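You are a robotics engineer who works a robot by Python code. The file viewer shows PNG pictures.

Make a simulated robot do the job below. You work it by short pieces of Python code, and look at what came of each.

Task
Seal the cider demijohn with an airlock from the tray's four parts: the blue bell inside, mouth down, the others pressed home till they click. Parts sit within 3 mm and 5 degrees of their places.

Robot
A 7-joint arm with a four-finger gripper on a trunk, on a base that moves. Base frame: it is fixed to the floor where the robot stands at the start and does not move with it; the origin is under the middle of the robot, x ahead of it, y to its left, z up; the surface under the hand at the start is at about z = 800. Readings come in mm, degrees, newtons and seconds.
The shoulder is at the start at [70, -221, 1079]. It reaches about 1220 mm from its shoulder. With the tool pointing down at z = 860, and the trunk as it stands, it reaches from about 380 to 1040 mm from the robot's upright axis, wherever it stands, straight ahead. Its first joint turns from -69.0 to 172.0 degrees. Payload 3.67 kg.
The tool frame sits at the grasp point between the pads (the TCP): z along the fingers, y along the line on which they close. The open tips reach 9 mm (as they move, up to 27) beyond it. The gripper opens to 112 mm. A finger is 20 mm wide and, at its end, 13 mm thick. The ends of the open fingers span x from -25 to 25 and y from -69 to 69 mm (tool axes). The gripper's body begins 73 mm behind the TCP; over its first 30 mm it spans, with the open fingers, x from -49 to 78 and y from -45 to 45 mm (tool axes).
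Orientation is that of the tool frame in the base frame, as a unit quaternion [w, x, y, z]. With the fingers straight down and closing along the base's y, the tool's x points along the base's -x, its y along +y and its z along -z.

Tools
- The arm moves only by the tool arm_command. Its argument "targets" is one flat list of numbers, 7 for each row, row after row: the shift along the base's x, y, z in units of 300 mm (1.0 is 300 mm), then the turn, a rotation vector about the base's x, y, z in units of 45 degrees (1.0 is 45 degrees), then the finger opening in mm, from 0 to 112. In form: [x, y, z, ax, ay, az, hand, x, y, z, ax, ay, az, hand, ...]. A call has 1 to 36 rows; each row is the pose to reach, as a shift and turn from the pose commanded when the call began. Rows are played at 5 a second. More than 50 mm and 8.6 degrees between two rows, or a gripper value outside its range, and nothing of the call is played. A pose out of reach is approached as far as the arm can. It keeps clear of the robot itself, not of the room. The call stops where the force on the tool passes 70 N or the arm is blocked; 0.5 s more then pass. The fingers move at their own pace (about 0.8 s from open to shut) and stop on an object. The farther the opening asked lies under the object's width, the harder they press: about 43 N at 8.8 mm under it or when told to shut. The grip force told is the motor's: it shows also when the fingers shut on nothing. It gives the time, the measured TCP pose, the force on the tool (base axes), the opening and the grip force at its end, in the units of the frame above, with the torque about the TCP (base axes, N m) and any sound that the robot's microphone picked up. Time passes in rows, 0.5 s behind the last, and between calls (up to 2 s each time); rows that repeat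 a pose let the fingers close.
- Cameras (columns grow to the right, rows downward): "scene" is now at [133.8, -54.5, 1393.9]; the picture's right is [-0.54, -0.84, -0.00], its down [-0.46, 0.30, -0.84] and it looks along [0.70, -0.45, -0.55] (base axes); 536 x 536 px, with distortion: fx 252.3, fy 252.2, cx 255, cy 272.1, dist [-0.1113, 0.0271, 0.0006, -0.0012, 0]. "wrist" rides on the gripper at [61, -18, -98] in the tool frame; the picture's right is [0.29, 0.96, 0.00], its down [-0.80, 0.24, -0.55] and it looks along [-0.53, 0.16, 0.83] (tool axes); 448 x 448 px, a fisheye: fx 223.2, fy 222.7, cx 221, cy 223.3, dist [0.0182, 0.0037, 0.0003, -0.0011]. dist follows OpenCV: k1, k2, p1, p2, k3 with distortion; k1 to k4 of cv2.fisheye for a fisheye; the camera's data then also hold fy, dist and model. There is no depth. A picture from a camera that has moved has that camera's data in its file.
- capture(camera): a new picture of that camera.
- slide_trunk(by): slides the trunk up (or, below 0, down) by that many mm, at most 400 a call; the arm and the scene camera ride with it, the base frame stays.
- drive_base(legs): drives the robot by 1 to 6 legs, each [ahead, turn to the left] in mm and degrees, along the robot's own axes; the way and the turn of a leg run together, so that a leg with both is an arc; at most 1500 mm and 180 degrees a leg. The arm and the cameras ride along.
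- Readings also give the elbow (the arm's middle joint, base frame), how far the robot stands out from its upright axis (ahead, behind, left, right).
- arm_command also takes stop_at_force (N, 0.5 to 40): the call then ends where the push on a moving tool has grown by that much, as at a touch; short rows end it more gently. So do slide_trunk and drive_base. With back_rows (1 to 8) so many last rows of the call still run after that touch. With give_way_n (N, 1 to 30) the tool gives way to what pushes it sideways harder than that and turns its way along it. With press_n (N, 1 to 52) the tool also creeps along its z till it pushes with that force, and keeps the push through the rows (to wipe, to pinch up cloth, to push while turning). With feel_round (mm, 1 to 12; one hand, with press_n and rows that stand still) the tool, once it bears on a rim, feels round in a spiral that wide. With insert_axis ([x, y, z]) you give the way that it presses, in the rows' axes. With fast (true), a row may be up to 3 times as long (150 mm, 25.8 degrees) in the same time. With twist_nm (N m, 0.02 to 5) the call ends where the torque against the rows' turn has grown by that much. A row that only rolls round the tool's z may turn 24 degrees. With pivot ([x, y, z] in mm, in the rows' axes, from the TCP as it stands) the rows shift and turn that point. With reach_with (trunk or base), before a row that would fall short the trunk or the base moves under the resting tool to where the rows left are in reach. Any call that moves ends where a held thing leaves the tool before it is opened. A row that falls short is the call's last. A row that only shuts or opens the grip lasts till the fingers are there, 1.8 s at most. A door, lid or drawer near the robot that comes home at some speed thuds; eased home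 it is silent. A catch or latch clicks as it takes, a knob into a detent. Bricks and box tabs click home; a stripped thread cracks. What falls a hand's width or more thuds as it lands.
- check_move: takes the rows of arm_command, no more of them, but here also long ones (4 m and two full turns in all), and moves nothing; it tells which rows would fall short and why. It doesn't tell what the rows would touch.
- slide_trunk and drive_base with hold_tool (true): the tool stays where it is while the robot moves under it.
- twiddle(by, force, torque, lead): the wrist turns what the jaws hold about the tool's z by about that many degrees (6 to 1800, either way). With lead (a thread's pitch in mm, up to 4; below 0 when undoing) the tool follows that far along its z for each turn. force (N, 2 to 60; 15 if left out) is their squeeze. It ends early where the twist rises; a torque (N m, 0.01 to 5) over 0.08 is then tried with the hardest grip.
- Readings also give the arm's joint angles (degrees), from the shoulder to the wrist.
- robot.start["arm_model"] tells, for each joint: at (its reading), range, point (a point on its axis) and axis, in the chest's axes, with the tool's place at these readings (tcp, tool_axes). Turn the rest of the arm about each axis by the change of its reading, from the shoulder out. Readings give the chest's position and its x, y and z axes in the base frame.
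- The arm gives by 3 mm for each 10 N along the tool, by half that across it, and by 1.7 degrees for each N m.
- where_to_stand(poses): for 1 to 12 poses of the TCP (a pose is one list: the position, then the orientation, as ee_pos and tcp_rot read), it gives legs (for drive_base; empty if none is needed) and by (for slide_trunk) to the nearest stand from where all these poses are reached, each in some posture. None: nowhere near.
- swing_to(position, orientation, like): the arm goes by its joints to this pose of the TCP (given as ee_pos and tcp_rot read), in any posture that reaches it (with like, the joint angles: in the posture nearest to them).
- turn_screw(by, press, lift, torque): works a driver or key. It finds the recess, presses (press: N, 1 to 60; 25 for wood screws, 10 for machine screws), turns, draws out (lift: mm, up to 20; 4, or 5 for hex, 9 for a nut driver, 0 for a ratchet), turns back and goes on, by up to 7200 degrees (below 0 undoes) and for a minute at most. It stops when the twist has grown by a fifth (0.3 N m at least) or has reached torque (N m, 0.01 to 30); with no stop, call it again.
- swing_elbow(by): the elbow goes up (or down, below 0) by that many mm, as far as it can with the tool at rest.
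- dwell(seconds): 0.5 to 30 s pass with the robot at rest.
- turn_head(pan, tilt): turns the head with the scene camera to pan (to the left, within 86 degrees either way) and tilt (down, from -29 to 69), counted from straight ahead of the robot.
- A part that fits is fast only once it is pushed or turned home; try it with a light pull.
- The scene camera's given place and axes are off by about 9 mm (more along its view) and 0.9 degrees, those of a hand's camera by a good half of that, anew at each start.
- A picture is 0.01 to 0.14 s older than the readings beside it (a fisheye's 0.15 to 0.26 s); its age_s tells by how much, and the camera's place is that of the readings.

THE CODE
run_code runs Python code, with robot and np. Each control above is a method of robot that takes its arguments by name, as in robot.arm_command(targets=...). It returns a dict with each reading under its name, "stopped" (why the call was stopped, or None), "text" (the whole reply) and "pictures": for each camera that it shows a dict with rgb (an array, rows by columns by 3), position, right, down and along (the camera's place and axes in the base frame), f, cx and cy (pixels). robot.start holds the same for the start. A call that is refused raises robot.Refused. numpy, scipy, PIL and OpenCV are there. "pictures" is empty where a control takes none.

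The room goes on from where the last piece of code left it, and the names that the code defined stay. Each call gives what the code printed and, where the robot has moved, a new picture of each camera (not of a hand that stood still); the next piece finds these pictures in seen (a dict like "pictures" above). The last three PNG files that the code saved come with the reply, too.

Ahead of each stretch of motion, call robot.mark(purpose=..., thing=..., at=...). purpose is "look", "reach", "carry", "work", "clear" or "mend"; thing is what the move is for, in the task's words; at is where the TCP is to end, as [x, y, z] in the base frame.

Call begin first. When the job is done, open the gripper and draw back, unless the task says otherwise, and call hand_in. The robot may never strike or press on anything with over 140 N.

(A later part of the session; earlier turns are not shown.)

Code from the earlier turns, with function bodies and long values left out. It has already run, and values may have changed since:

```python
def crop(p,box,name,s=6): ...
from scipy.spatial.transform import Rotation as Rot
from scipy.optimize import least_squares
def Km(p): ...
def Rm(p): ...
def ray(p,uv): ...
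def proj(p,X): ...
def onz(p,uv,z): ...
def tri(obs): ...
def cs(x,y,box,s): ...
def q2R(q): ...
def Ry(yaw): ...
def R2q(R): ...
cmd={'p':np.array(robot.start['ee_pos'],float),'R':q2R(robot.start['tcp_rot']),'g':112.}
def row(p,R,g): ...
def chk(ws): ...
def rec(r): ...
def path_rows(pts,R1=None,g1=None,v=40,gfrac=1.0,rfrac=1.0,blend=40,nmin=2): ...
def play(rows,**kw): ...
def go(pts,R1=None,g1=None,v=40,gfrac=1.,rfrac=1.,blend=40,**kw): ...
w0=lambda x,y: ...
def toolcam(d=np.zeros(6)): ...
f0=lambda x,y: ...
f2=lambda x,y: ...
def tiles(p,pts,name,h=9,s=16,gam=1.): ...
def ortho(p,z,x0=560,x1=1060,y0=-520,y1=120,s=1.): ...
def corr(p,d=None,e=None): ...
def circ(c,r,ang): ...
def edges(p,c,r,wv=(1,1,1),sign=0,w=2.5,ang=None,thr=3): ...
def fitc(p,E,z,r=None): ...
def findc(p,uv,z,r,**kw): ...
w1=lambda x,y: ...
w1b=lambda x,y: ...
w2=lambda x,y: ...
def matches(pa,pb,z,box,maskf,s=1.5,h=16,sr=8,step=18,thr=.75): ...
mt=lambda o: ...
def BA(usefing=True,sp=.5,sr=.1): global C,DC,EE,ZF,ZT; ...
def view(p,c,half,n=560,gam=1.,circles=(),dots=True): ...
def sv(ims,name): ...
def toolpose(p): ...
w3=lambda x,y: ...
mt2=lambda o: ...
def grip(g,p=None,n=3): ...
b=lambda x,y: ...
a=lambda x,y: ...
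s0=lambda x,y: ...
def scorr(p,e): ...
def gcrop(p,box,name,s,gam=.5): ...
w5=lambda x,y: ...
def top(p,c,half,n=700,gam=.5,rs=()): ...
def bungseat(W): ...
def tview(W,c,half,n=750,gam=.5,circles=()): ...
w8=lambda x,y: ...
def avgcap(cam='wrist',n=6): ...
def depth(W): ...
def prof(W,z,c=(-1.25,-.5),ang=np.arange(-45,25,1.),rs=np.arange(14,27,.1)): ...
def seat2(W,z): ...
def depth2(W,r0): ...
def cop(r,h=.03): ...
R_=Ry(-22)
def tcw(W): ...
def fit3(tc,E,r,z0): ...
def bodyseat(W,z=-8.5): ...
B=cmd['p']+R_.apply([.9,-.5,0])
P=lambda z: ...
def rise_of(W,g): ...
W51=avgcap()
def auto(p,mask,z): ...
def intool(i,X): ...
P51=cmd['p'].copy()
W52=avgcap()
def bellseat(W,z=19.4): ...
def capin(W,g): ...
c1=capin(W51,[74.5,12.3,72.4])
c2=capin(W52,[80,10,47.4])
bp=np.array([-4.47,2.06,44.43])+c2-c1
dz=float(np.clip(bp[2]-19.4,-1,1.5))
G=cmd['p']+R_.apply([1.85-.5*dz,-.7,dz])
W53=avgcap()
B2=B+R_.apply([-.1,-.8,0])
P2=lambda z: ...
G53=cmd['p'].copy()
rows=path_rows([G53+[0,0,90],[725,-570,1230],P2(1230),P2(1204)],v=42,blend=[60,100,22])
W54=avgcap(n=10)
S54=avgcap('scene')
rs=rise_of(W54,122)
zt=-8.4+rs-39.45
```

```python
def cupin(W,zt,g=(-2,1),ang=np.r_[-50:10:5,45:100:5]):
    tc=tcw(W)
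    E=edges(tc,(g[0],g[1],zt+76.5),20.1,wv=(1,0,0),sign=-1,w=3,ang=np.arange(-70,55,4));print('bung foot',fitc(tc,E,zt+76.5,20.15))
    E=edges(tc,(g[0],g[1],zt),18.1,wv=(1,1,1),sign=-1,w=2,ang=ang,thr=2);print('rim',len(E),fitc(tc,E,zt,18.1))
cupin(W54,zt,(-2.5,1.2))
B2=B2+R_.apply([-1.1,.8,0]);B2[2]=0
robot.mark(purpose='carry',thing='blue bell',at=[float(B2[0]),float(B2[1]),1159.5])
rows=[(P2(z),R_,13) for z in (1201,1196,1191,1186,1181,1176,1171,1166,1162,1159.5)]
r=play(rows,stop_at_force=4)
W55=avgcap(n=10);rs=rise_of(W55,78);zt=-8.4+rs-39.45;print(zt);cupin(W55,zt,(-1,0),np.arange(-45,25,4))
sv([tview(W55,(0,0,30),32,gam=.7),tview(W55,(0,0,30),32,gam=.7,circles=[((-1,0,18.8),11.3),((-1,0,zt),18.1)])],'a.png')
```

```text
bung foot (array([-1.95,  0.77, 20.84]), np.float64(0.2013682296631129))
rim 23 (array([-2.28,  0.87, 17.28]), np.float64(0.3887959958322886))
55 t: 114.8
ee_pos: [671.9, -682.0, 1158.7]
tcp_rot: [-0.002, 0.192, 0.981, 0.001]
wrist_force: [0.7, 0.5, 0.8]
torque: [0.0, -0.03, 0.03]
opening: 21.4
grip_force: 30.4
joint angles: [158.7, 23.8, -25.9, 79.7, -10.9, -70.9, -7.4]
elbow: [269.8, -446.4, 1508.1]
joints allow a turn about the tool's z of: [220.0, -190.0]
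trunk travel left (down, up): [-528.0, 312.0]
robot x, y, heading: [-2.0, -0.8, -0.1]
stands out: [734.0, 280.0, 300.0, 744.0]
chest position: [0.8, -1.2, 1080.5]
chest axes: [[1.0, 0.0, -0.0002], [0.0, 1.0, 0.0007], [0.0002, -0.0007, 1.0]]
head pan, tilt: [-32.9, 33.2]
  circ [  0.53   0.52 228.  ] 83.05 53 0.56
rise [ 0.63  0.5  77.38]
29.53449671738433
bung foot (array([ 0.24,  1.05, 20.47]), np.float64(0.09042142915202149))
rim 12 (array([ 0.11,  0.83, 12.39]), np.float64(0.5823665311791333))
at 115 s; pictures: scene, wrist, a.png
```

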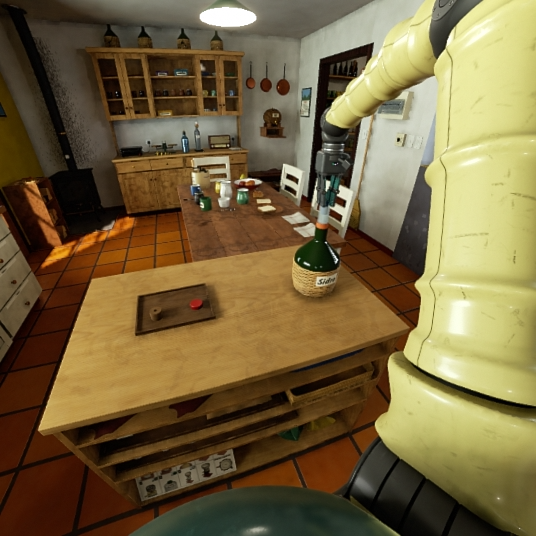

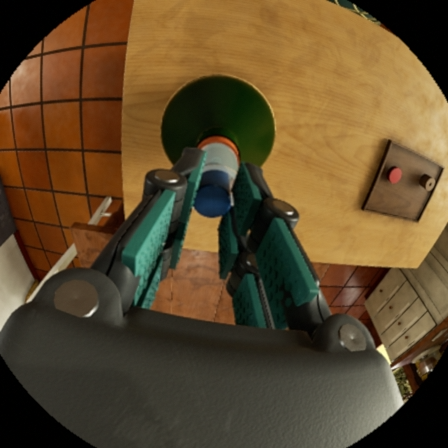

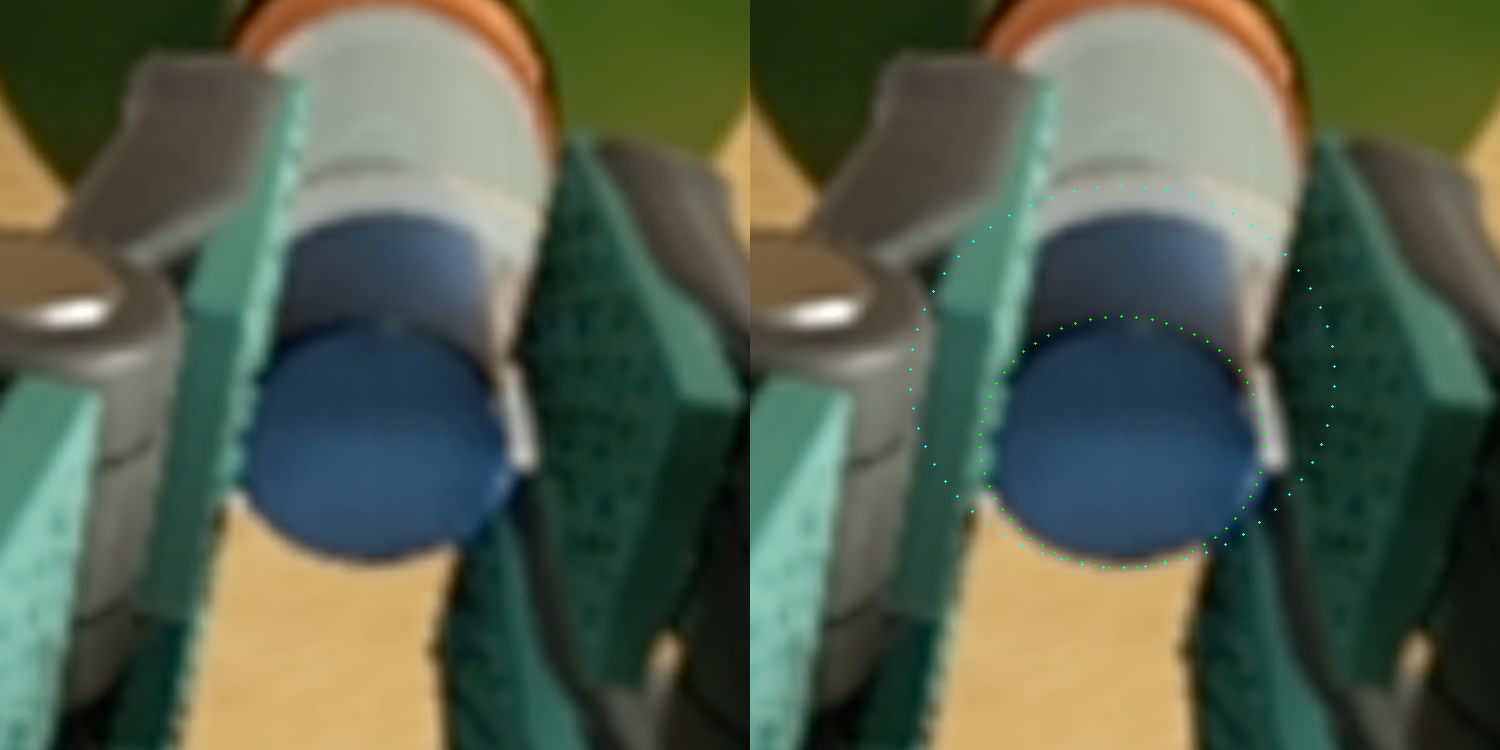

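```python
B2=B2+R_.apply([.8,.6,0]);B2[2]=0
robot.mark(purpose='carry',thing='blue bell',at=[float(B2[0]),float(B2[1]),1158.2])
r=play([(P2(1158.2),R_,13),(P2(1158.2),R_,13),(P2(1158.2),R_,19)])
W56=avgcap();rs=rise_of(W56,76);zt=-8.4+rs-39.45;cupin(W56,zt,(-1,0),np.arange(-45,25,4))
robot.mark(purpose='clear',thing='blue bell',at=[float(B2[0]),float(B2[1]),1158.2])
r=play([(P2(1158.2),R_,g) for g in (23,27,50,50)])
W57=avgcap(n=10);S57=avgcap('scene');rs=rise_of(W57,76);zt=-8.4+rs-39.45;print(zt);cupin(W57,zt,(-1,0),np.r_[-45:25:4,120:240:5])
sv([tview(W57,(0,0,38),32,gam=.7),tview(W57,(0,0,38),32,gam=.7,circles=[((-1,0,zt+4),11.3),((-1,0,zt),18.1)])],'a.png')
gcrop(S57,(295,160,355,240),'b.png',11,.8)
```

```text
56 t: 115.7
ee_pos: [669.9, -680.1, 1157.4]
tcp_rot: [-0.002, 0.193, 0.981, 0.001]
wrist_force: [0.3, -0.8, 1.1]
mean force: [-0.04, -0.35, 1.26]
torque: [-0.01, -0.03, 0.03]
opening: 21.4
grip_force: 6.1
joint angles: [158.9, 23.7, -25.9, 80.1, -10.9, -70.7, -7.3]
elbow: [267.4, -443.1, 1512.1]
joints allow a turn about the tool's z of: [220.0, -190.0]
trunk travel left (down, up): [-528.0, 312.0]
robot x, y, heading: [-2.0, -0.8, -0.1]
stands out: [733.0, 280.0, 300.0, 742.0]
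chest position: [0.8, -1.1, 1080.5]
chest axes: [[1.0, 0.0, -0.0001], [0.0, 1.0, 0.0006], [0.0001, -0.0006, 1.0]]
head pan, tilt: [-32.9, 33.2]
  circ [ -0.61  -0.82 226.  ] 82.69 53 0.49
rise [-0.76 -0.79 76.8 ]
bung foot (array([-1.28, -0.08, 20.54]), np.float64(0.11134521418359192))
rim 14 (array([-0.18,  1.14, 16.74]), np.float64(0.2507573094902086))
57 t: 117.1
ee_pos: [669.9, -679.8, 1158.2]
tcp_rot: [-0.002, 0.193, 0.981, 0.002]
wrist_force: [-0.3, -0.7, -0.6]
mean force: [-0.07, -0.04, 1.13]
torque: [0.02, 0.02, 0.04]
opening: 50.1
grip_force: 0.0
joint angles: [158.9, 23.7, -25.9, 80.1, -10.9, -70.6, -7.3]
elbow: [267.4, -443.1, 1512.1]
joints allow a turn about the tool's z of: [220.0, -190.0]
trunk travel left (down, up): [-528.0, 312.0]
robot x, y, heading: [-2.0, -0.8, -0.1]
stands out: [733.0, 280.0, 300.0, 742.0]
chest position: [0.8, -1.1, 1080.5]
chest axes: [[1.0, 0.0, -0.0002], [0.0, 1.0, 0.0006], [0.0002, -0.0006, 1.0]]
head pan, tilt: [-32.9, 33.2]
  circ [ -0.68  -1.25 226.  ] 82.87 51 0.46
rise [-0.7  -1.25 76.07]
28.217894546969703
bung foot (array([-1.12, -0.57, 20.48]), np.float64(0.11719860003959247))
rim 27 (array([-1.55, -0.36, 18.7 ]), np.float64(0.5634848238128454))
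at 117 s; pictures: scene, wrist, a.png, b.png
```

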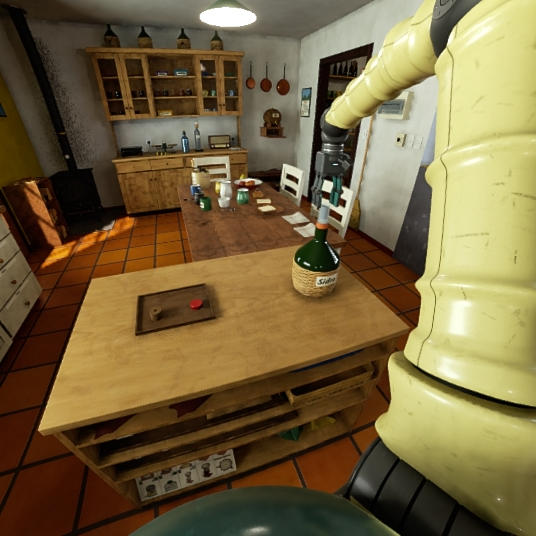

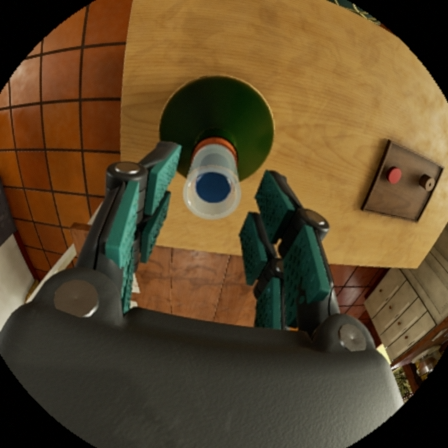

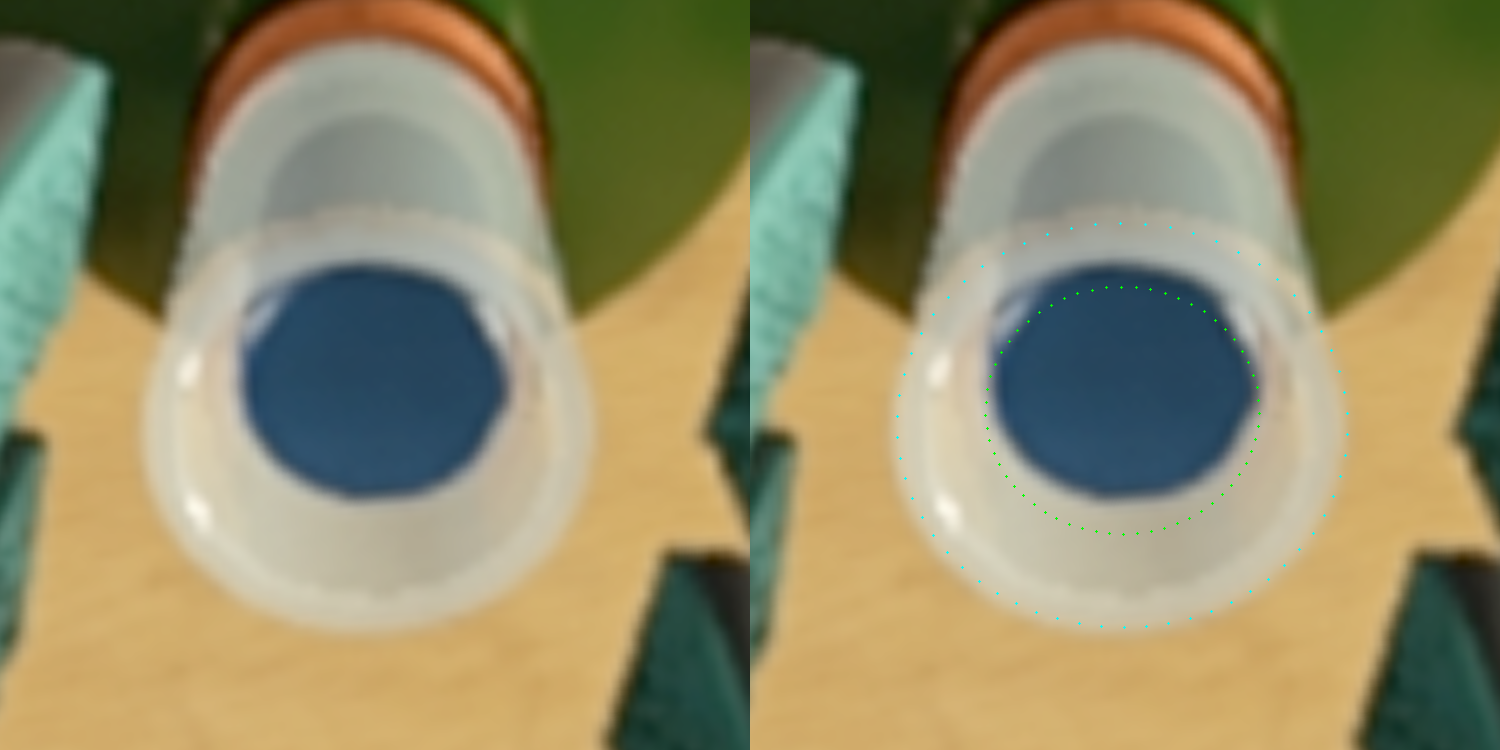

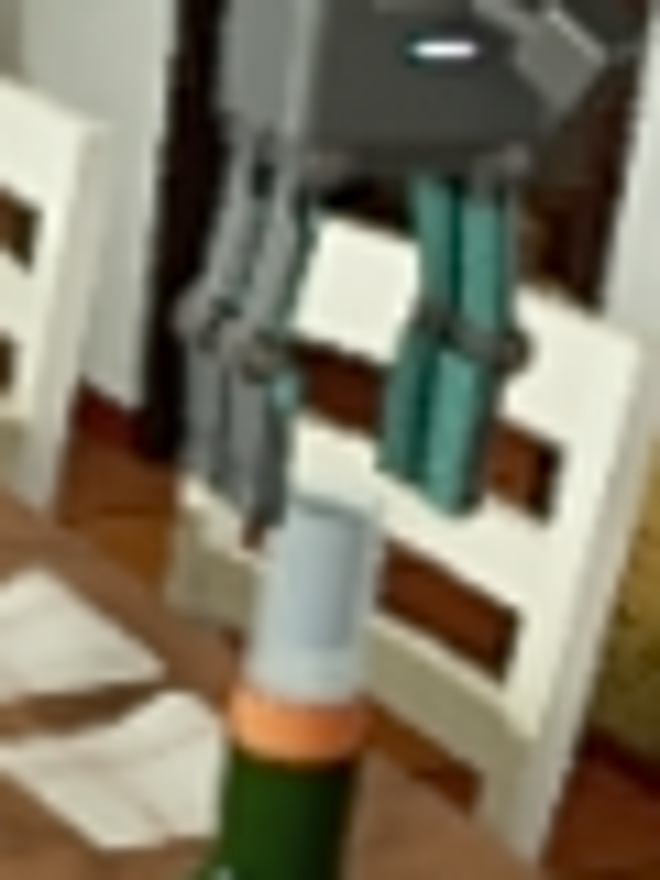

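```python
W57=avgcap(n=20);tc=tcw(W57)
E=edges(tc,(-1,-.2,27.3),18.1,wv=(-1,0,1),sign=-1,w=2.5,ang=np.arange(80,275,5),thr=2);print('rim far',fitc(tc,E,27.3),fit3(tc,E,18.1,27.3))
E2=edges(tc,(-1,-.2,27.3),18.1,wv=(1,1,1),sign=-1,w=2.5,ang=np.arange(-35,15,4),thr=2);EE_=np.vstack([E,E2]);print('rim all',fitc(tc,EE_,27.3),fit3(tc,EE_,18.1,27.3))
for z in (31,32,33,35,37):
    E=edges(tc,(1+.46*(32-z),0,z),11.1,wv=(1,1,1),sign=1,w=2.5,ang=np.arange(95,260,5));print('bell top',z,fitc(tc,E,z),fitc(tc,E,z,11.)[0][:2])
    E=edges(tc,(1+.3*(32-z),0,z+40),11.1,wv=(1,1,1),sign=1,w=3,ang=np.arange(-75,55,5),thr=2);print('   bottom',fitc(tc,E,z+40),fitc(tc,E,z+40,11.3)[0][:2])
t5=tcw(W54);E=edges(t5,(-1,0,18.8),11.1,wv=(1,1,1),sign=1,w=2.5,ang=np.arange(135,215,4));print('held ref',fitc(t5,E,18.8,11.)[0][:2])
E=edges(t5,(-1,0,58.8),11.1,wv=(1,1,1),sign=1,w=2.5,ang=np.arange(-45,55,4));print('held ref bottom',fitc(t5,E,58.8,11.3)[0][:2])
sv([top(tc,(-1,-.2,27.3),24,n=560,gam=1,rs=(18.1,15)),top(tc,(-1,-.2,32),24,n=560,gam=.8,rs=(11.,)),top(tc,(-1,-.4,72),24,n=560,gam=1.3,rs=(11.3,))],'a.png')
```

```text
rim far (array([-1.06, -0.36, 18.03]), np.float64(0.06368142945326546)) [-1.27 -0.32 27.74]
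rim all (array([-0.91, -0.38, 18.13]), np.float64(0.2726141138839084)) [-0.77 -0.41 27.03]
bell top 31 (array([ 2.11, -0.61, 10.71]), np.float64(0.10608522321921951)) [ 2.47 -0.63]
   bottom (array([ 2.31, -0.66, 11.21]), np.float64(0.09433927218334189)) [ 2.21 -0.64]
bell top 32 (array([ 1.69, -0.52, 10.82]), np.float64(0.10757730042198367)) [ 1.91 -0.53]
   bottom (array([ 1.91, -0.59, 11.31]), np.float64(0.08960765256965224)) [ 1.93 -0.59]
bell top 33 (array([ 1.27, -0.43, 10.92]), np.float64(0.11165719500613476)) [ 1.36 -0.43]
   bottom (array([ 1.57, -0.5 , 11.39]), np.float64(0.09346138762551308)) [ 1.68 -0.52]
bell top 35 (array([ 0.36, -0.24, 11.08]), np.float64(0.11904260882509236)) [ 0.25 -0.24]
   bottom (array([ 0.91, -0.36, 11.51]), np.float64(0.09732864627691647)) [ 1.16 -0.4 ]
bell top 37 (array([-0.57, -0.06, 11.24]), np.float64(0.11551543623701879)) [-0.86 -0.04]
   bottom (array([ 0.22, -0.23, 11.64]), np.float64(0.09241398596811921)) [ 0.63 -0.3 ]
held ref [-1.23 -0.02]
held ref bottom [-1.45 -0.56]
at 117 s; pictures: a.png
```

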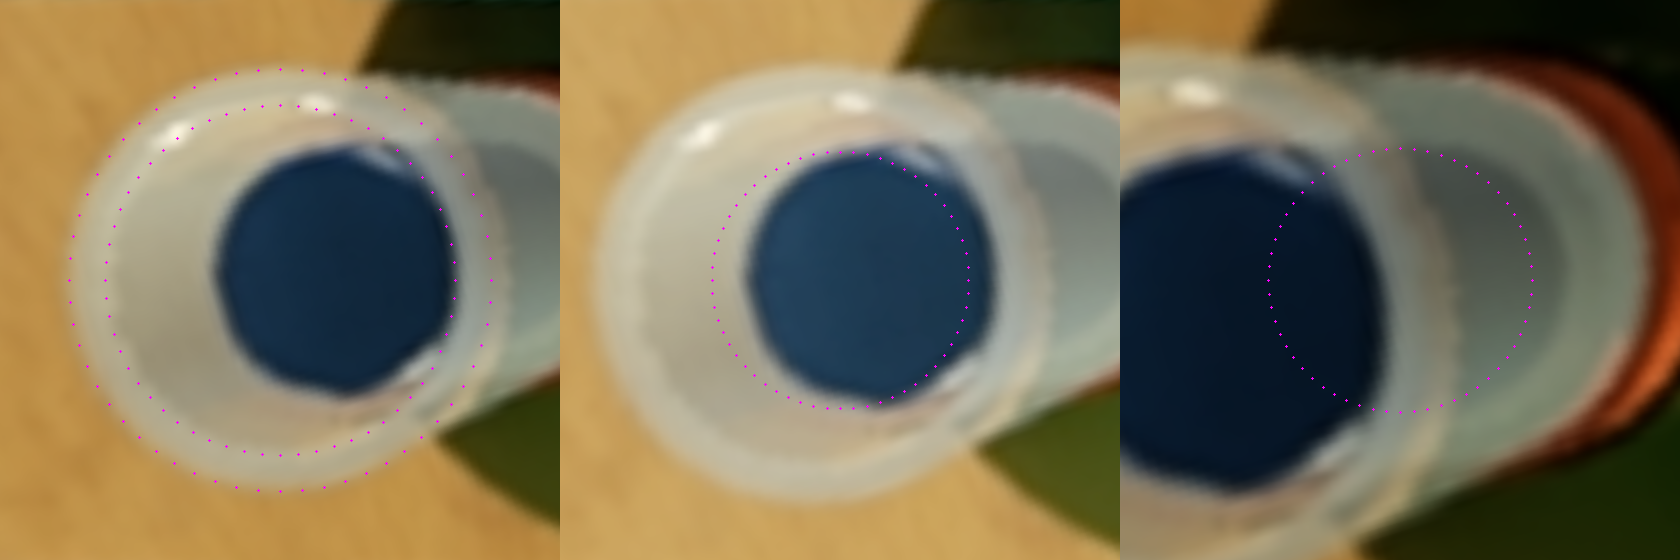

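```python
robot.mark(purpose='clear',thing='blue bell',at=[float(B2[0]+52),float(B2[1]+60),1174])
r=go([P2(1174),P2(1174)+[52,60,0]],g1=54,v=28,blend=11)
W58=avgcap(n=20);tc=tcw(W58)
g=R_.inv().apply(P2(1158.2)+R_.apply([-1,-.4,27.5])-cmd['p']);print(g)
sv([tview(W58,g+[0,0,10],32,gam=.8),tview(W58,g+[0,0,10],32,gam=.8,circles=[(g+[0,0,4.5],11.1),(g,18.1),(g+[0,0,44.5],11.3),(g+[0,0,60.5],18.1)])],'a.png')
```

```text
58 t: 118.7
ee_pos: [722.8, -619.7, 1173.7]
tcp_rot: [-0.002, 0.193, 0.981, 0.002]
wrist_force: [0.0, 0.0, 0.4]
torque: [0.0, 0.0, -0.01]
opening: 52.9
grip_force: 0.0
joint angles: [155.2, 19.9, -21.7, 77.3, -7.8, -72.5, -3.7]
elbow: [301.7, -409.7, 1507.4]
joints allow a turn about the tool's z of: [220.0, -200.0]
trunk travel left (down, up): [-528.0, 312.0]
robot x, y, heading: [-2.0, -0.8, -0.1]
stands out: [784.0, 280.0, 300.0, 680.0]
chest position: [0.9, -1.1, 1080.5]
chest axes: [[1.0, -0.0001, -0.0003], [0.0001, 1.0, 0.0006], [0.0003, -0.0006, 1.0]]
head pan, tilt: [-32.9, 33.2]
[ 24.74 -75.51  43.3 ]
at 119 s; pictures: scene, wrist, a.png
```

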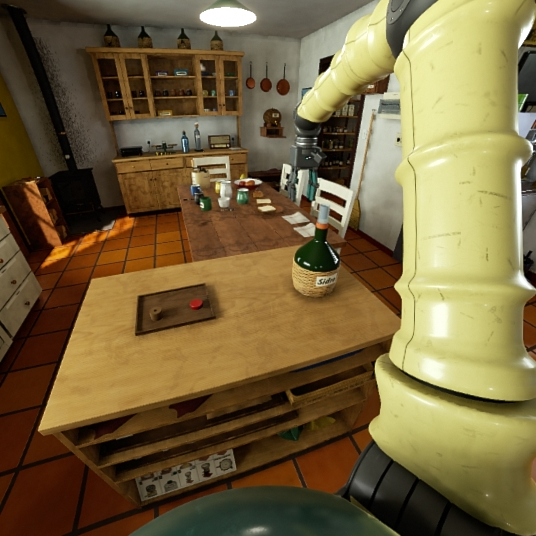

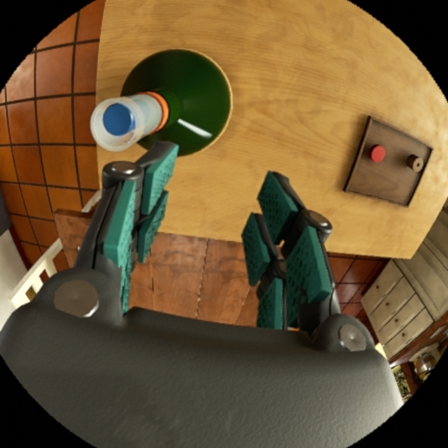

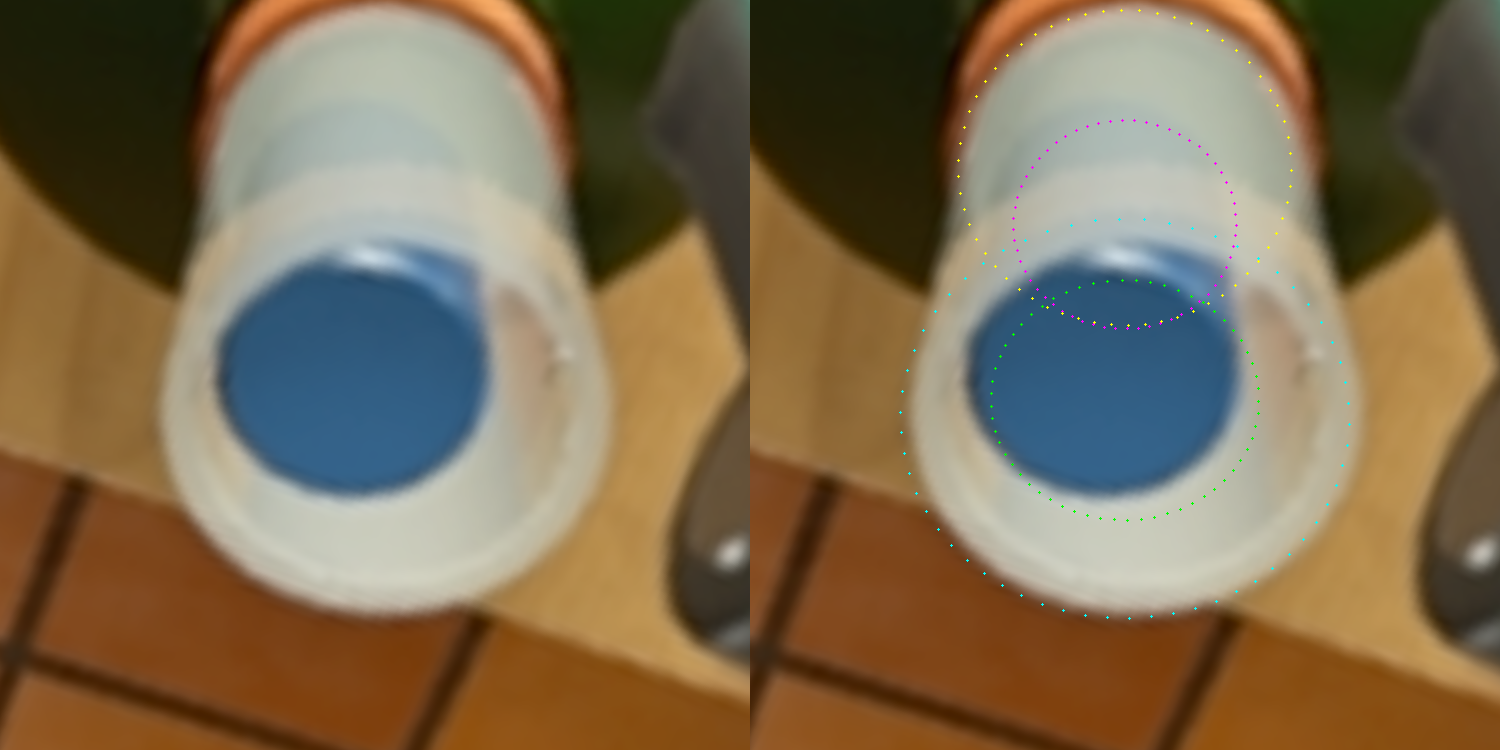

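```python
def bell_obs(W,g,off=(3,0)):
    tc=tcw(W);g=np.array(g,float);d=g-tc['position'];a0=np.degrees(np.arctan2(d[1],d[0]))
    for it in range(2):
        Er=edges(tc,g,18.1,wv=(0,0,1),sign=-1,w=3,ang=a0+np.arange(-95,96,5),thr=2);x,sd=fitc(tc,Er,g[2]);g[:2]=x[:2]
    b=g+[off[0],off[1],4.5]
    for it in range(2):
        Eb=edges(tc,b,11,wv=(1,1,.3),sign=1,w=3,ang=a0+np.arange(-85,86,5),thr=2);y,sd2=fitc(tc,Eb,b[2]);b[:2]=y[:2]
    print('rim',x,round(sd,2),'bell',y,round(sd2,2),'off',y[:2]-x[:2])
    return tc,g,Er,Eb
O=[bell_obs(W57,[-1,-.4,27.5]),bell_obs(W58,g+[-.8,.6,0])]
def f(x):
    out=[]
    for k,(tc,g_,Er,Eb) in enumerate(O):
        c=np.r_[x[5+2*k:7+2*k],g_[2]]
        out+=[np.linalg.norm(onz(tc,Er,c[2])[:,:2]-c[:2],axis=1)-x[4],np.linalg.norm(onz(tc,Eb,c[2]+x[2])[:,:2]-c[:2]-x[:2],axis=1)-x[3]]
    return np.concatenate(out)
s=least_squares(f,np.r_[3,0,4.5,11,18.1,O[0][1][:2],O[1][1][:2]],loss='soft_l1',f_scale=.2);print(s.x,s.fun.std())
tc,g58=O[1][0],O[1][1]
E=edges(tc,g58+[3,0,44.5],11.3,wv=(1,0,-1),sign=1,w=3,ang=np.arange(0,120,5),thr=.8);print('bell foot',fitc(tc,E,g58[2]+44.5,11.3)[0][:2]-g58[:2])
E=edges(tc,g58+[0,0,60.5],18.1,wv=(0,0,1),sign=-1,w=3,ang=np.arange(-10,130,5));print('cup foot',fitc(tc,E,g58[2]+60.5,18.1)[0][:2]-g58[:2])
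E=edges(tc,g58+[0,0,76.5],20.1,wv=(1,0,0),sign=-1,w=3,ang=np.arange(-10,130,5));print('bung foot',fitc(tc,E,g58[2]+76.5,20.15)[0][:2]-g58[:2])
```

```text
rim [-1.11 -0.33 18.1 ] 0.45 bell [ 1.85 -0.5  10.95] 0.14 off [ 2.96 -0.16]
rim [ 24.2  -74.58  18.11] 0.08 bell [ 27.48 -74.37  11.25] 0.06 off [3.28 0.22]
[  3.06  -0.11   4.95  11.18  18.11  -1.14  -0.35  24.22 -74.58] 0.25425166455344117
bell foot [3.02 0.14]
cup foot [ 0.06 -0.05]
bung foot [0.23 0.27]
at 119 s; pictures: none, as the robot has not moved
```

```python
KC=np.array([24.8,-27.,25.7])
cup=cmd['p']+R_.apply([24.2,-74.6,43.3]);print('cup',cup)
ex=R_.apply([1,0,0]);lean=R_.apply([1,1,0])/np.sqrt(2)
Rk=Rot.from_rotvec(np.cross([0,0,1.],lean)*31,degrees=True)*R_
print('slopes',Rk.apply([-1,0,0])[2],Rk.apply([0,-1,0])[2])
k0=cmd['p']+R_.apply(KC);k1=cup+ex*3.5+[0,0,7]
rv=(Rk*R_.inv()).as_rotvec();rows=[]
for u in (.08,.25,.46,.67,.86,.96,1,1):
    R=Rot.from_rotvec(rv*u)*R_;k=k0+(k1-k0)*np.array([u,u,u**3]);rows.append((k-R.apply(KC),R,54))
print(robot.check_move(targets=[float(x) for p,R,g in rows for x in row(p,R,g)])['text'])
robot.mark(purpose='mend',thing='blue bell',at=[float(x) for x in cup+[0,0,-4.3]-Rk.apply(KC)])
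r=play(rows)
def kcam(W):
    # camera in level axes, with the pad corner as origin
    Rt=toolpose(W)[1];tc=tcw(W);M=Rt.as_matrix()@Rm(tc);q=dict(tc);q.update(position=Rt.apply(tc['position']-KC),right=M[:,0],down=M[:,1],along=M[:,2]);return q
W59=avgcap(n=12);q=kcam(W59);g=cup-k1
sv([view(q,g+[0,0,-22],50,750,gam=.8),view(q,g+[0,0,-22],50,750,gam=.8,circles=[(g+ex*3.06+[0,0,-4.95],11.2),(g,18.1),((0,0,0),.3),(g+[0,0,-60.5],18.1),(g+[0,0,-76.5],20.1)])],'a.png')
```

```text
cup [ 674.09 -680.42 1130.7 ]
slopes 0.3641869153381645 0.3641869153381645
every row is in reach
59 t: 120.7
ee_pos: [697.1, -651.3, 1160.6]
tcp_rot: [0.148, 0.184, 0.947, -0.219]
wrist_force: [0.7, 0.2, -1.7]
torque: [-0.02, 0.01, -0.01]
opening: 52.9
grip_force: 0.0
joint angles: [158.0, 6.1, -31.9, 96.8, -18.5, -37.6, 4.1]
elbow: [290.7, -297.3, 1547.6]
joints allow a turn about the tool's z of: [230.0, -210.0]
trunk travel left (down, up): [-528.0, 312.0]
robot x, y, heading: [-2.0, -0.8, -0.1]
stands out: [740.0, 280.0, 300.0, 703.0]
chest position: [0.6, -1.0, 1080.5]
chest axes: [[1.0, 0.0, 0.0], [0.0, 1.0, 0.0006], [0.0, -0.0006, 1.0]]
head pan, tilt: [-32.9, 33.2]
at 121 s; pictures: scene, wrist, a.png
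```

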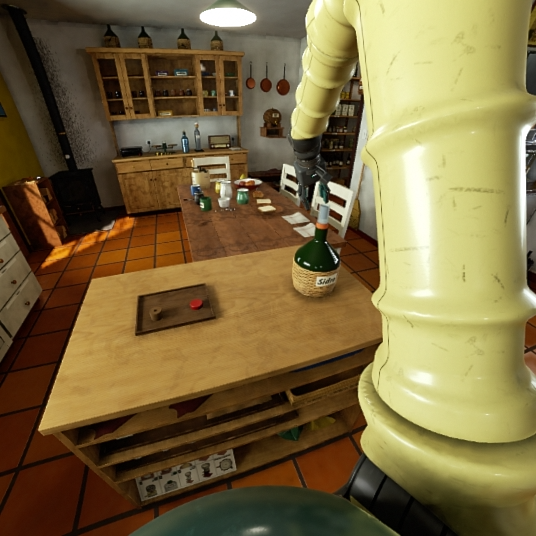

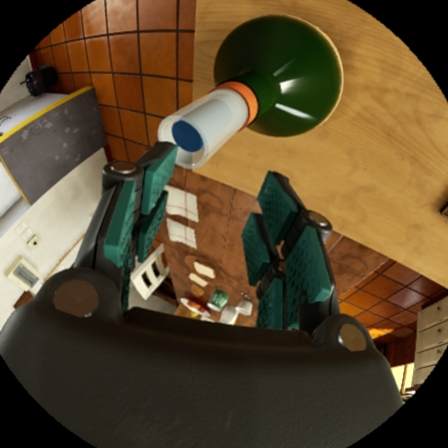

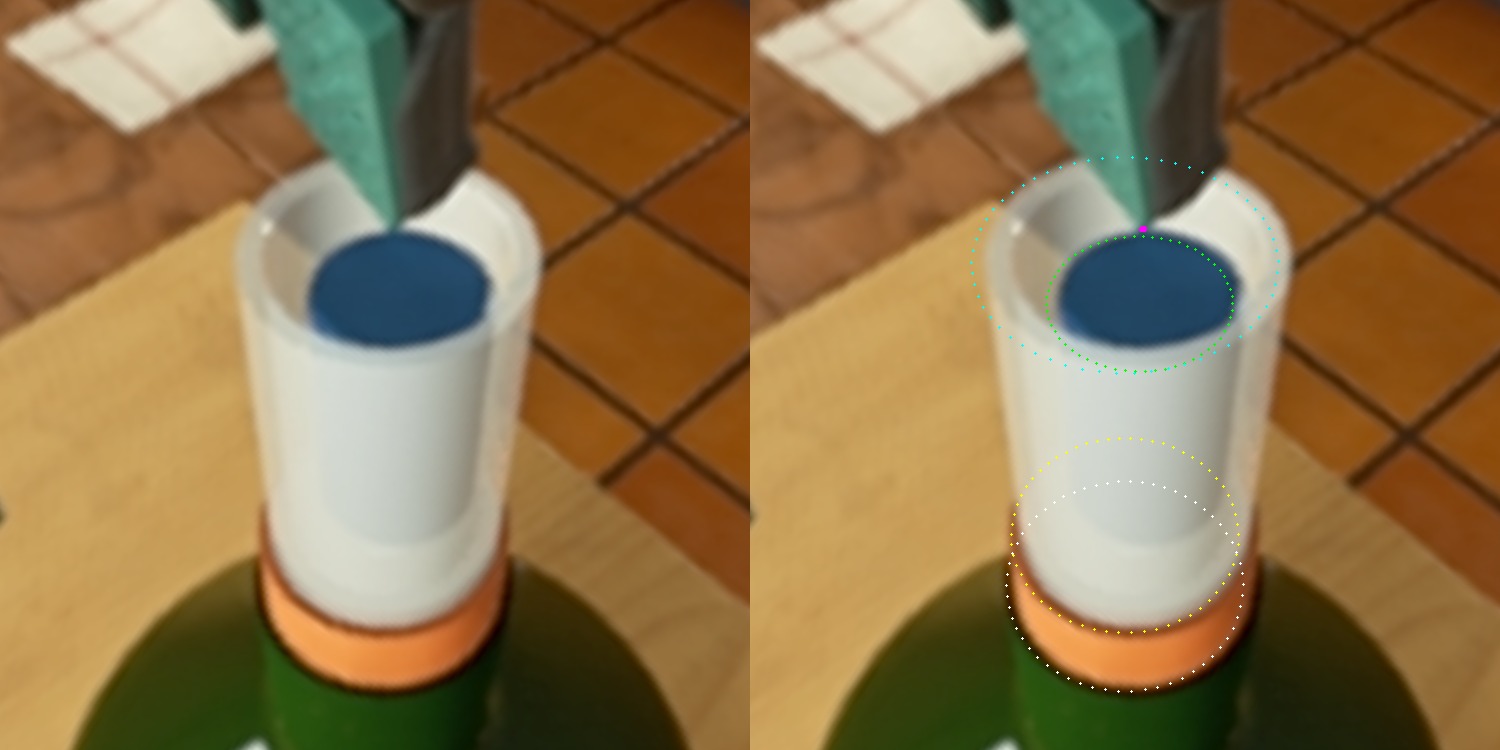

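```python
def kfit(W,g,off,show=True):
    q=kcam(W);g=np.array(g,float);d=g-q['position'];a0=np.degrees(np.arctan2(d[1],d[0]))
    for it in range(3):
        Es=[(edges(q,g,18.1,wv=(0,0,1),sign=-1,w=4 if it==0 else 2,ang=a0+np.r_[-90:-38:4,52:92:4],thr=6),0,18.1),
            (edges(q,g-[0,0,60.5],18.1,wv=(0,0,1),sign=-1,w=3,ang=a0+np.r_[110:250:5]),60.5,18.1),
            (edges(q,g-[0,0,76.5],20.1,wv=(1,0,0),sign=-1,w=3,ang=a0+np.r_[110:250:5]),76.5,20.25)]
        s=least_squares(lambda c:np.concatenate([np.linalg.norm(onz(q,E,c[2]-dz)[:,:2]-c[:2],axis=1)-r_ for E,dz,r_ in Es]),g,loss='soft_l1',f_scale=.2);g=s.x
    b=g+np.r_[off[:2],-4.95]
    for it in range(3):
        Eb=edges(q,b,11.15,wv=(1,.3,0),sign=1,w=3,ang=a0+show*1.,thr=25);y,sd=fitc(q,Eb,b[2],11.15);b[:2]=y[:2]
    Ef=edges(q,b-[0,0,40],11.3,wv=(1,.5,0),sign=1,w=3,ang=a0+np.r_[110:250:6],thr=1);yf,_=fitc(q,Ef,b[2]-40,11.3)
    print('cup rel corner',g,round(s.fun.std(),2),'bell off',b[:2]-g[:2],len(Eb),round(sd,2),'foot off',yf[:2]-g[:2])
    sv([view(q,g+[0,0,-22],50,750,gam=.8),view(q,g+[0,0,-22],50,750,gam=.8,circles=[(b,11.2),(g,18.1),((0,0,0),.3),(g+[0,0,-60.5],18.1),(g+[0,0,-76.5],20.1),(b-[0,0,40],11.3)])],'a.png')
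    return g,b
g59,b59=kfit(W59,g,ex*3.06,np.arange(-88,89,5));print(g)
```

```text
cup rel corner [ 2.37 -2.62 -6.49] 0.15 bell off [-2.92  1.19] 35 0.14 foot off [-2.71  0.82]
[ 3.25 -1.31 -7.  ]
at 121 s; pictures: a.png
```

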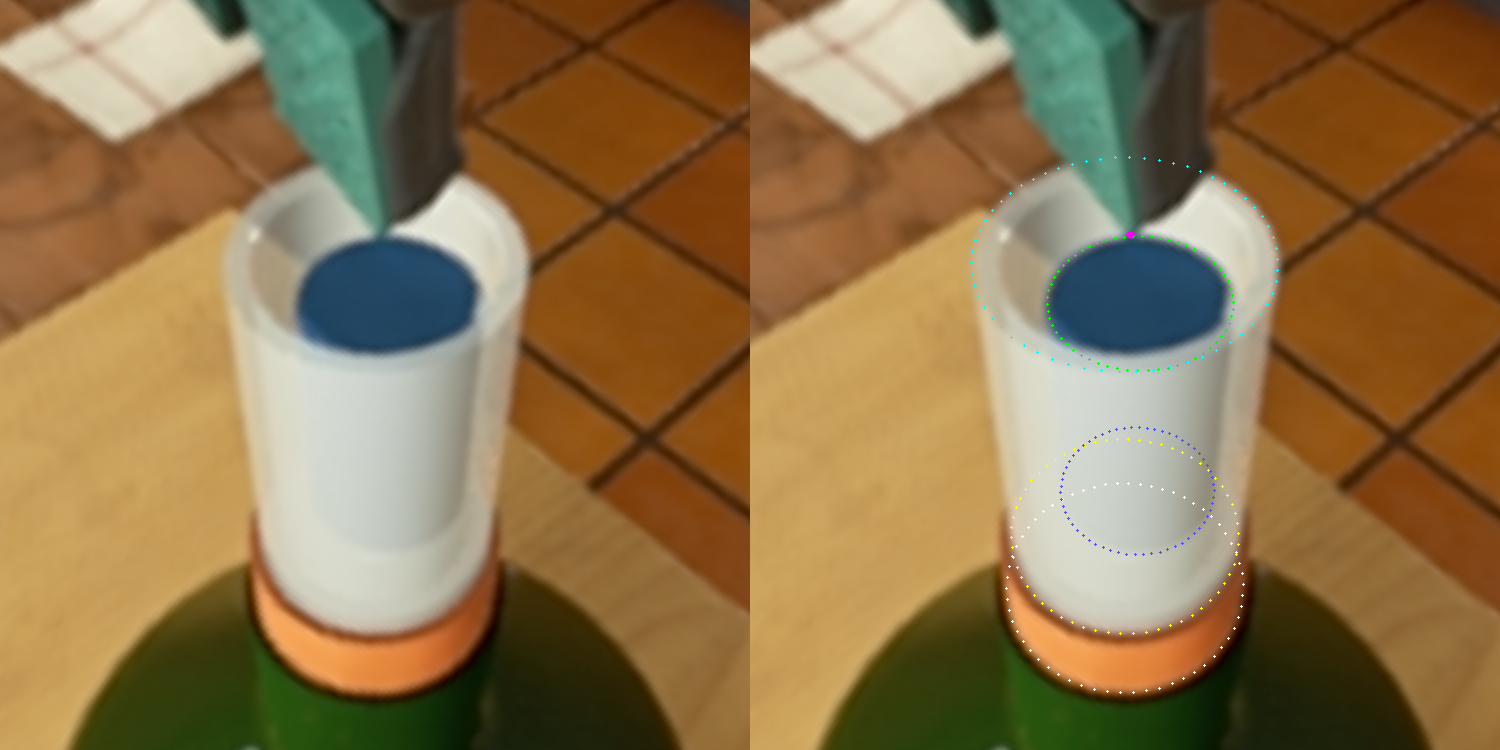

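```python
p59=cmd['p'].copy();d=np.array([.55,-1.9,0])
robot.mark(purpose='mend',thing='blue bell',at=[float(x) for x in p59+d+[0,0,-11]])
r=play([(p59+d*u+[0,0,-z],Rk,54) for u,z in((.6,2),(1,5),(1,8),(1,9.7),(1,10.8),(1,11.8))],stop_at_force=3)
W60=avgcap(n=10);g60,b60=kfit(W60,g59-d+[0,0,10.8],ex*3.06,np.r_[-88:-55:4,55:89:4])
```

```text
cmd reset to measured
60 t: 122.7
ee_pos: [698.5, -652.7, 1147.5]
tcp_rot: [0.147, 0.184, 0.947, -0.219]
wrist_force: [-0.6, 0.4, 0.9]
torque: [-0.04, 0.02, -0.02]
opening: 52.9
grip_force: 0.0
joint angles: [157.3, 6.2, -32.0, 97.1, -18.6, -36.6, 4.3]
elbow: [297.5, -296.1, 1544.3]
joints allow a turn about the tool's z of: [230.0, -210.0]
trunk travel left (down, up): [-528.0, 312.0]
robot x, y, heading: [-2.0, -0.8, -0.1]
stands out: [742.0, 280.0, 300.0, 704.0]
chest position: [0.7, -0.8, 1080.4]
chest axes: [[1.0, 0.0, -0.0001], [0.0, 1.0, 0.0003], [0.0001, -0.0003, 1.0]]
head pan, tilt: [-32.9, 33.2]
stopped in row 6: the force on the tool changed by as much as was asked; the commanded pose now lies on the row's line, as far along as the tool got
cup rel corner [ 1.89 -0.44  3.65] 0.2 bell off [-2.65  1.4 ] 18 0.19 foot off [-2.43  0.98]
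at 123 s; pictures: scene, wrist, a.png
```

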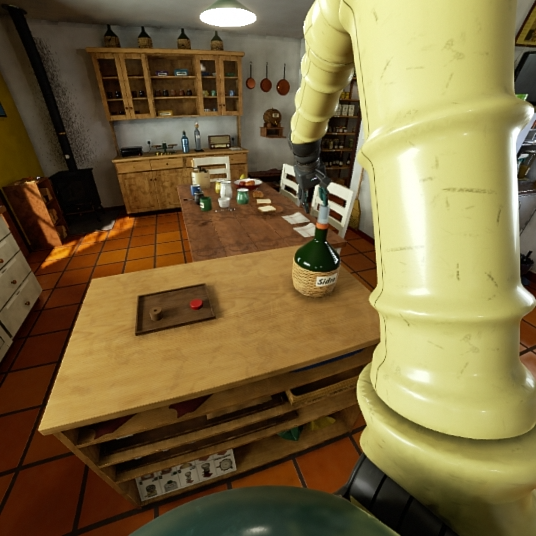

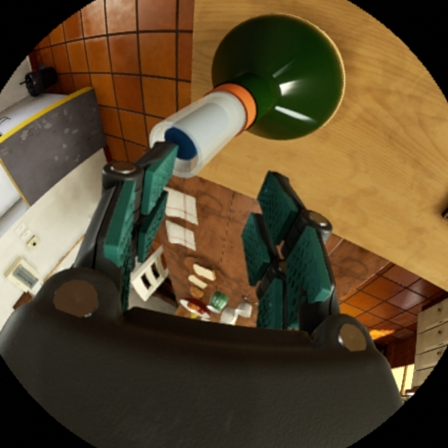

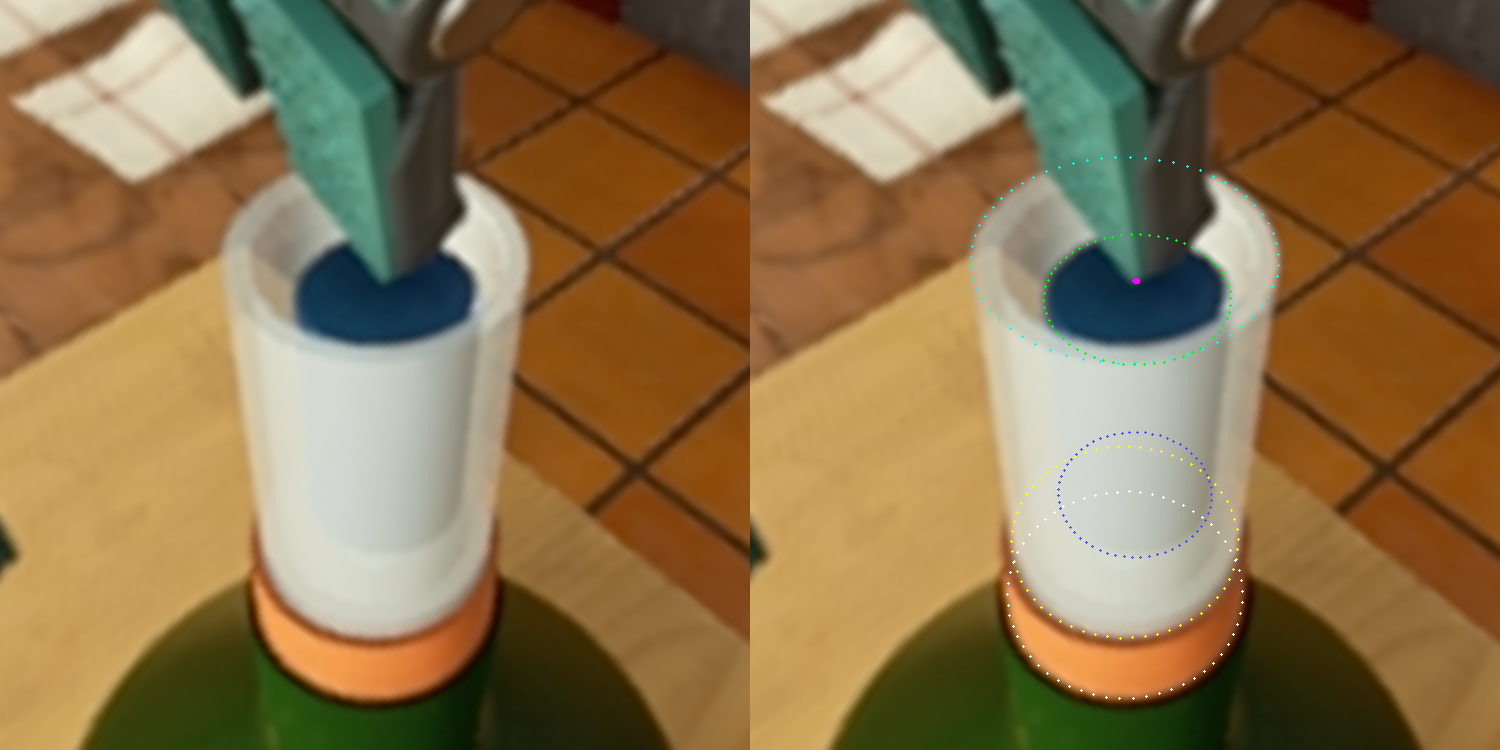

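```python
cmd['p']=p59+d+[0,0,-10.8];p60=cmd['p'].copy();dd=np.array([2.55,-1.15,0])
robot.mark(purpose='mend',thing='blue bell',at=[float(x) for x in p60+dd])
r=play([(p60+dd*u+[0,0,-.5],Rk,54) for u in(.1,.35,.6,.85,1,1,1,1)],stop_at_force=7)
W61=avgcap(n=10);g61,b61=kfit(W61,g60-dd,[-.8,.4],np.r_[-88:-55:4,55:89:4])
```

```text
61 t: 125.0
ee_pos: [699.6, -654.5, 1148.9]
tcp_rot: [0.147, 0.184, 0.947, -0.219]
wrist_force: [-0.4, 1.4, 3.1]
mean force: [-0.26, 0.41, 1.5]
torque: [-0.04, 0.06, -0.06]
opening: 52.9
grip_force: 0.4
joint angles: [157.0, 6.4, -32.0, 96.7, -18.5, -36.8, 4.3]
elbow: [301.4, -299.2, 1541.3]
joints allow a turn about the tool's z of: [230.0, -210.0]
trunk travel left (down, up): [-528.0, 312.0]
robot x, y, heading: [-2.0, -0.8, -0.1]
stands out: [744.0, 280.0, 300.0, 706.0]
chest position: [0.5, -0.6, 1080.5]
chest axes: [[1.0, 0.0, 0.0001], [0.0, 1.0, 0.0002], [-0.0001, -0.0002, 1.0]]
head pan, tilt: [-32.9, 33.2]
cup rel corner [0.18 0.34 3.59] 0.13 bell off [-1.2  0.7] 18 0.27 foot off [-0.93  0.32]
at 125 s; pictures: scene, wrist, a.png
```

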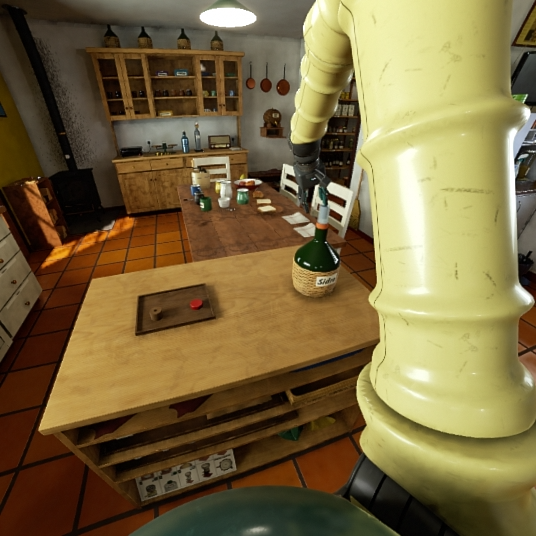

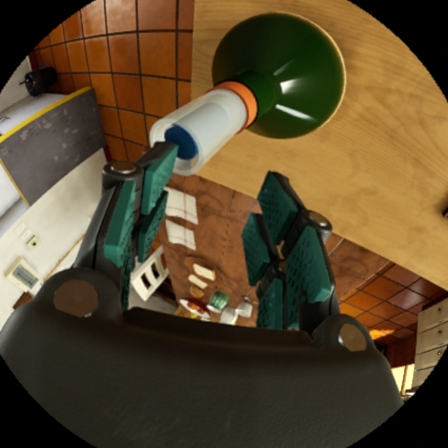

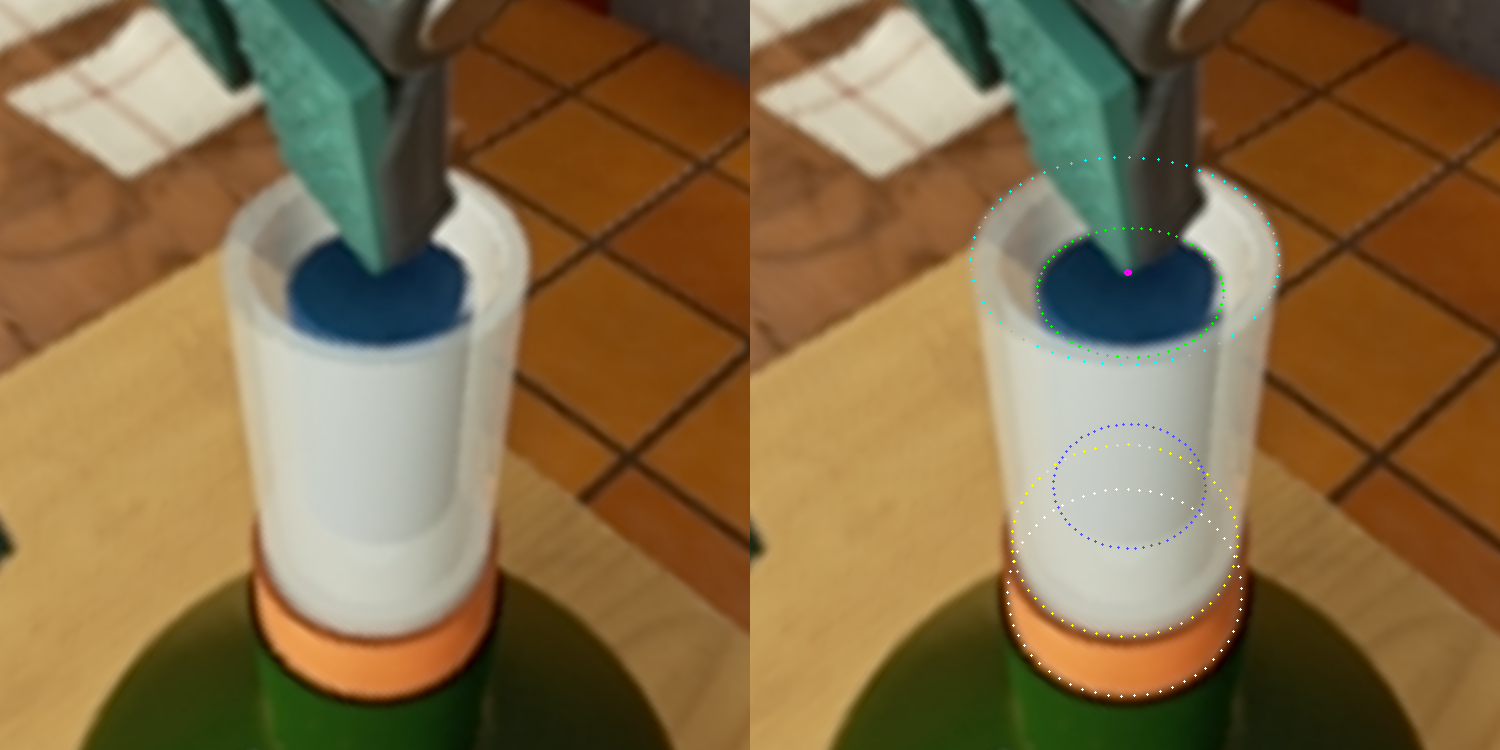

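```python
p61=cmd['p'].copy();dd=np.array([.85,-.35,0])
r=play([(p61+dd*u+[0,0,z],Rk,54) for u,z in((.6,0),(1,0),(1,0),(1,2),(1,7),(1,15),(1,20))])
W62=avgcap(n=10);g62,b62=kfit(W62,g61-dd-[0,0,19],[0,0],np.arange(-88,89,5))
```

```text
62 t: 126.6
ee_pos: [702.7, -655.6, 1167.2]
tcp_rot: [0.148, 0.184, 0.947, -0.219]
wrist_force: [0.3, -0.6, 0.5]
torque: [-0.01, -0.01, 0.02]
opening: 52.9
grip_force: 0.0
joint angles: [157.9, 6.4, -31.8, 95.3, -18.3, -38.8, 3.5]
elbow: [294.8, -300.1, 1547.3]
joints allow a turn about the tool's z of: [230.0, -210.0]
trunk travel left (down, up): [-528.0, 312.0]
robot x, y, heading: [-2.0, -0.8, -0.1]
stands out: [745.0, 280.0, 300.0, 706.0]
chest position: [0.7, -1.0, 1080.4]
chest axes: [[1.0, 0.0, -0.0001], [0.0, 1.0, 0.0005], [0.0001, -0.0005, 1.0]]
head pan, tilt: [-32.9, 33.2]
cup rel corner [ -1.85   1.46 -12.32] 0.13 bell off [ 0.67 -0.84] 36 0.07 foot off [ 0.71 -1.16]
at 127 s; pictures: scene, wrist, a.png
```

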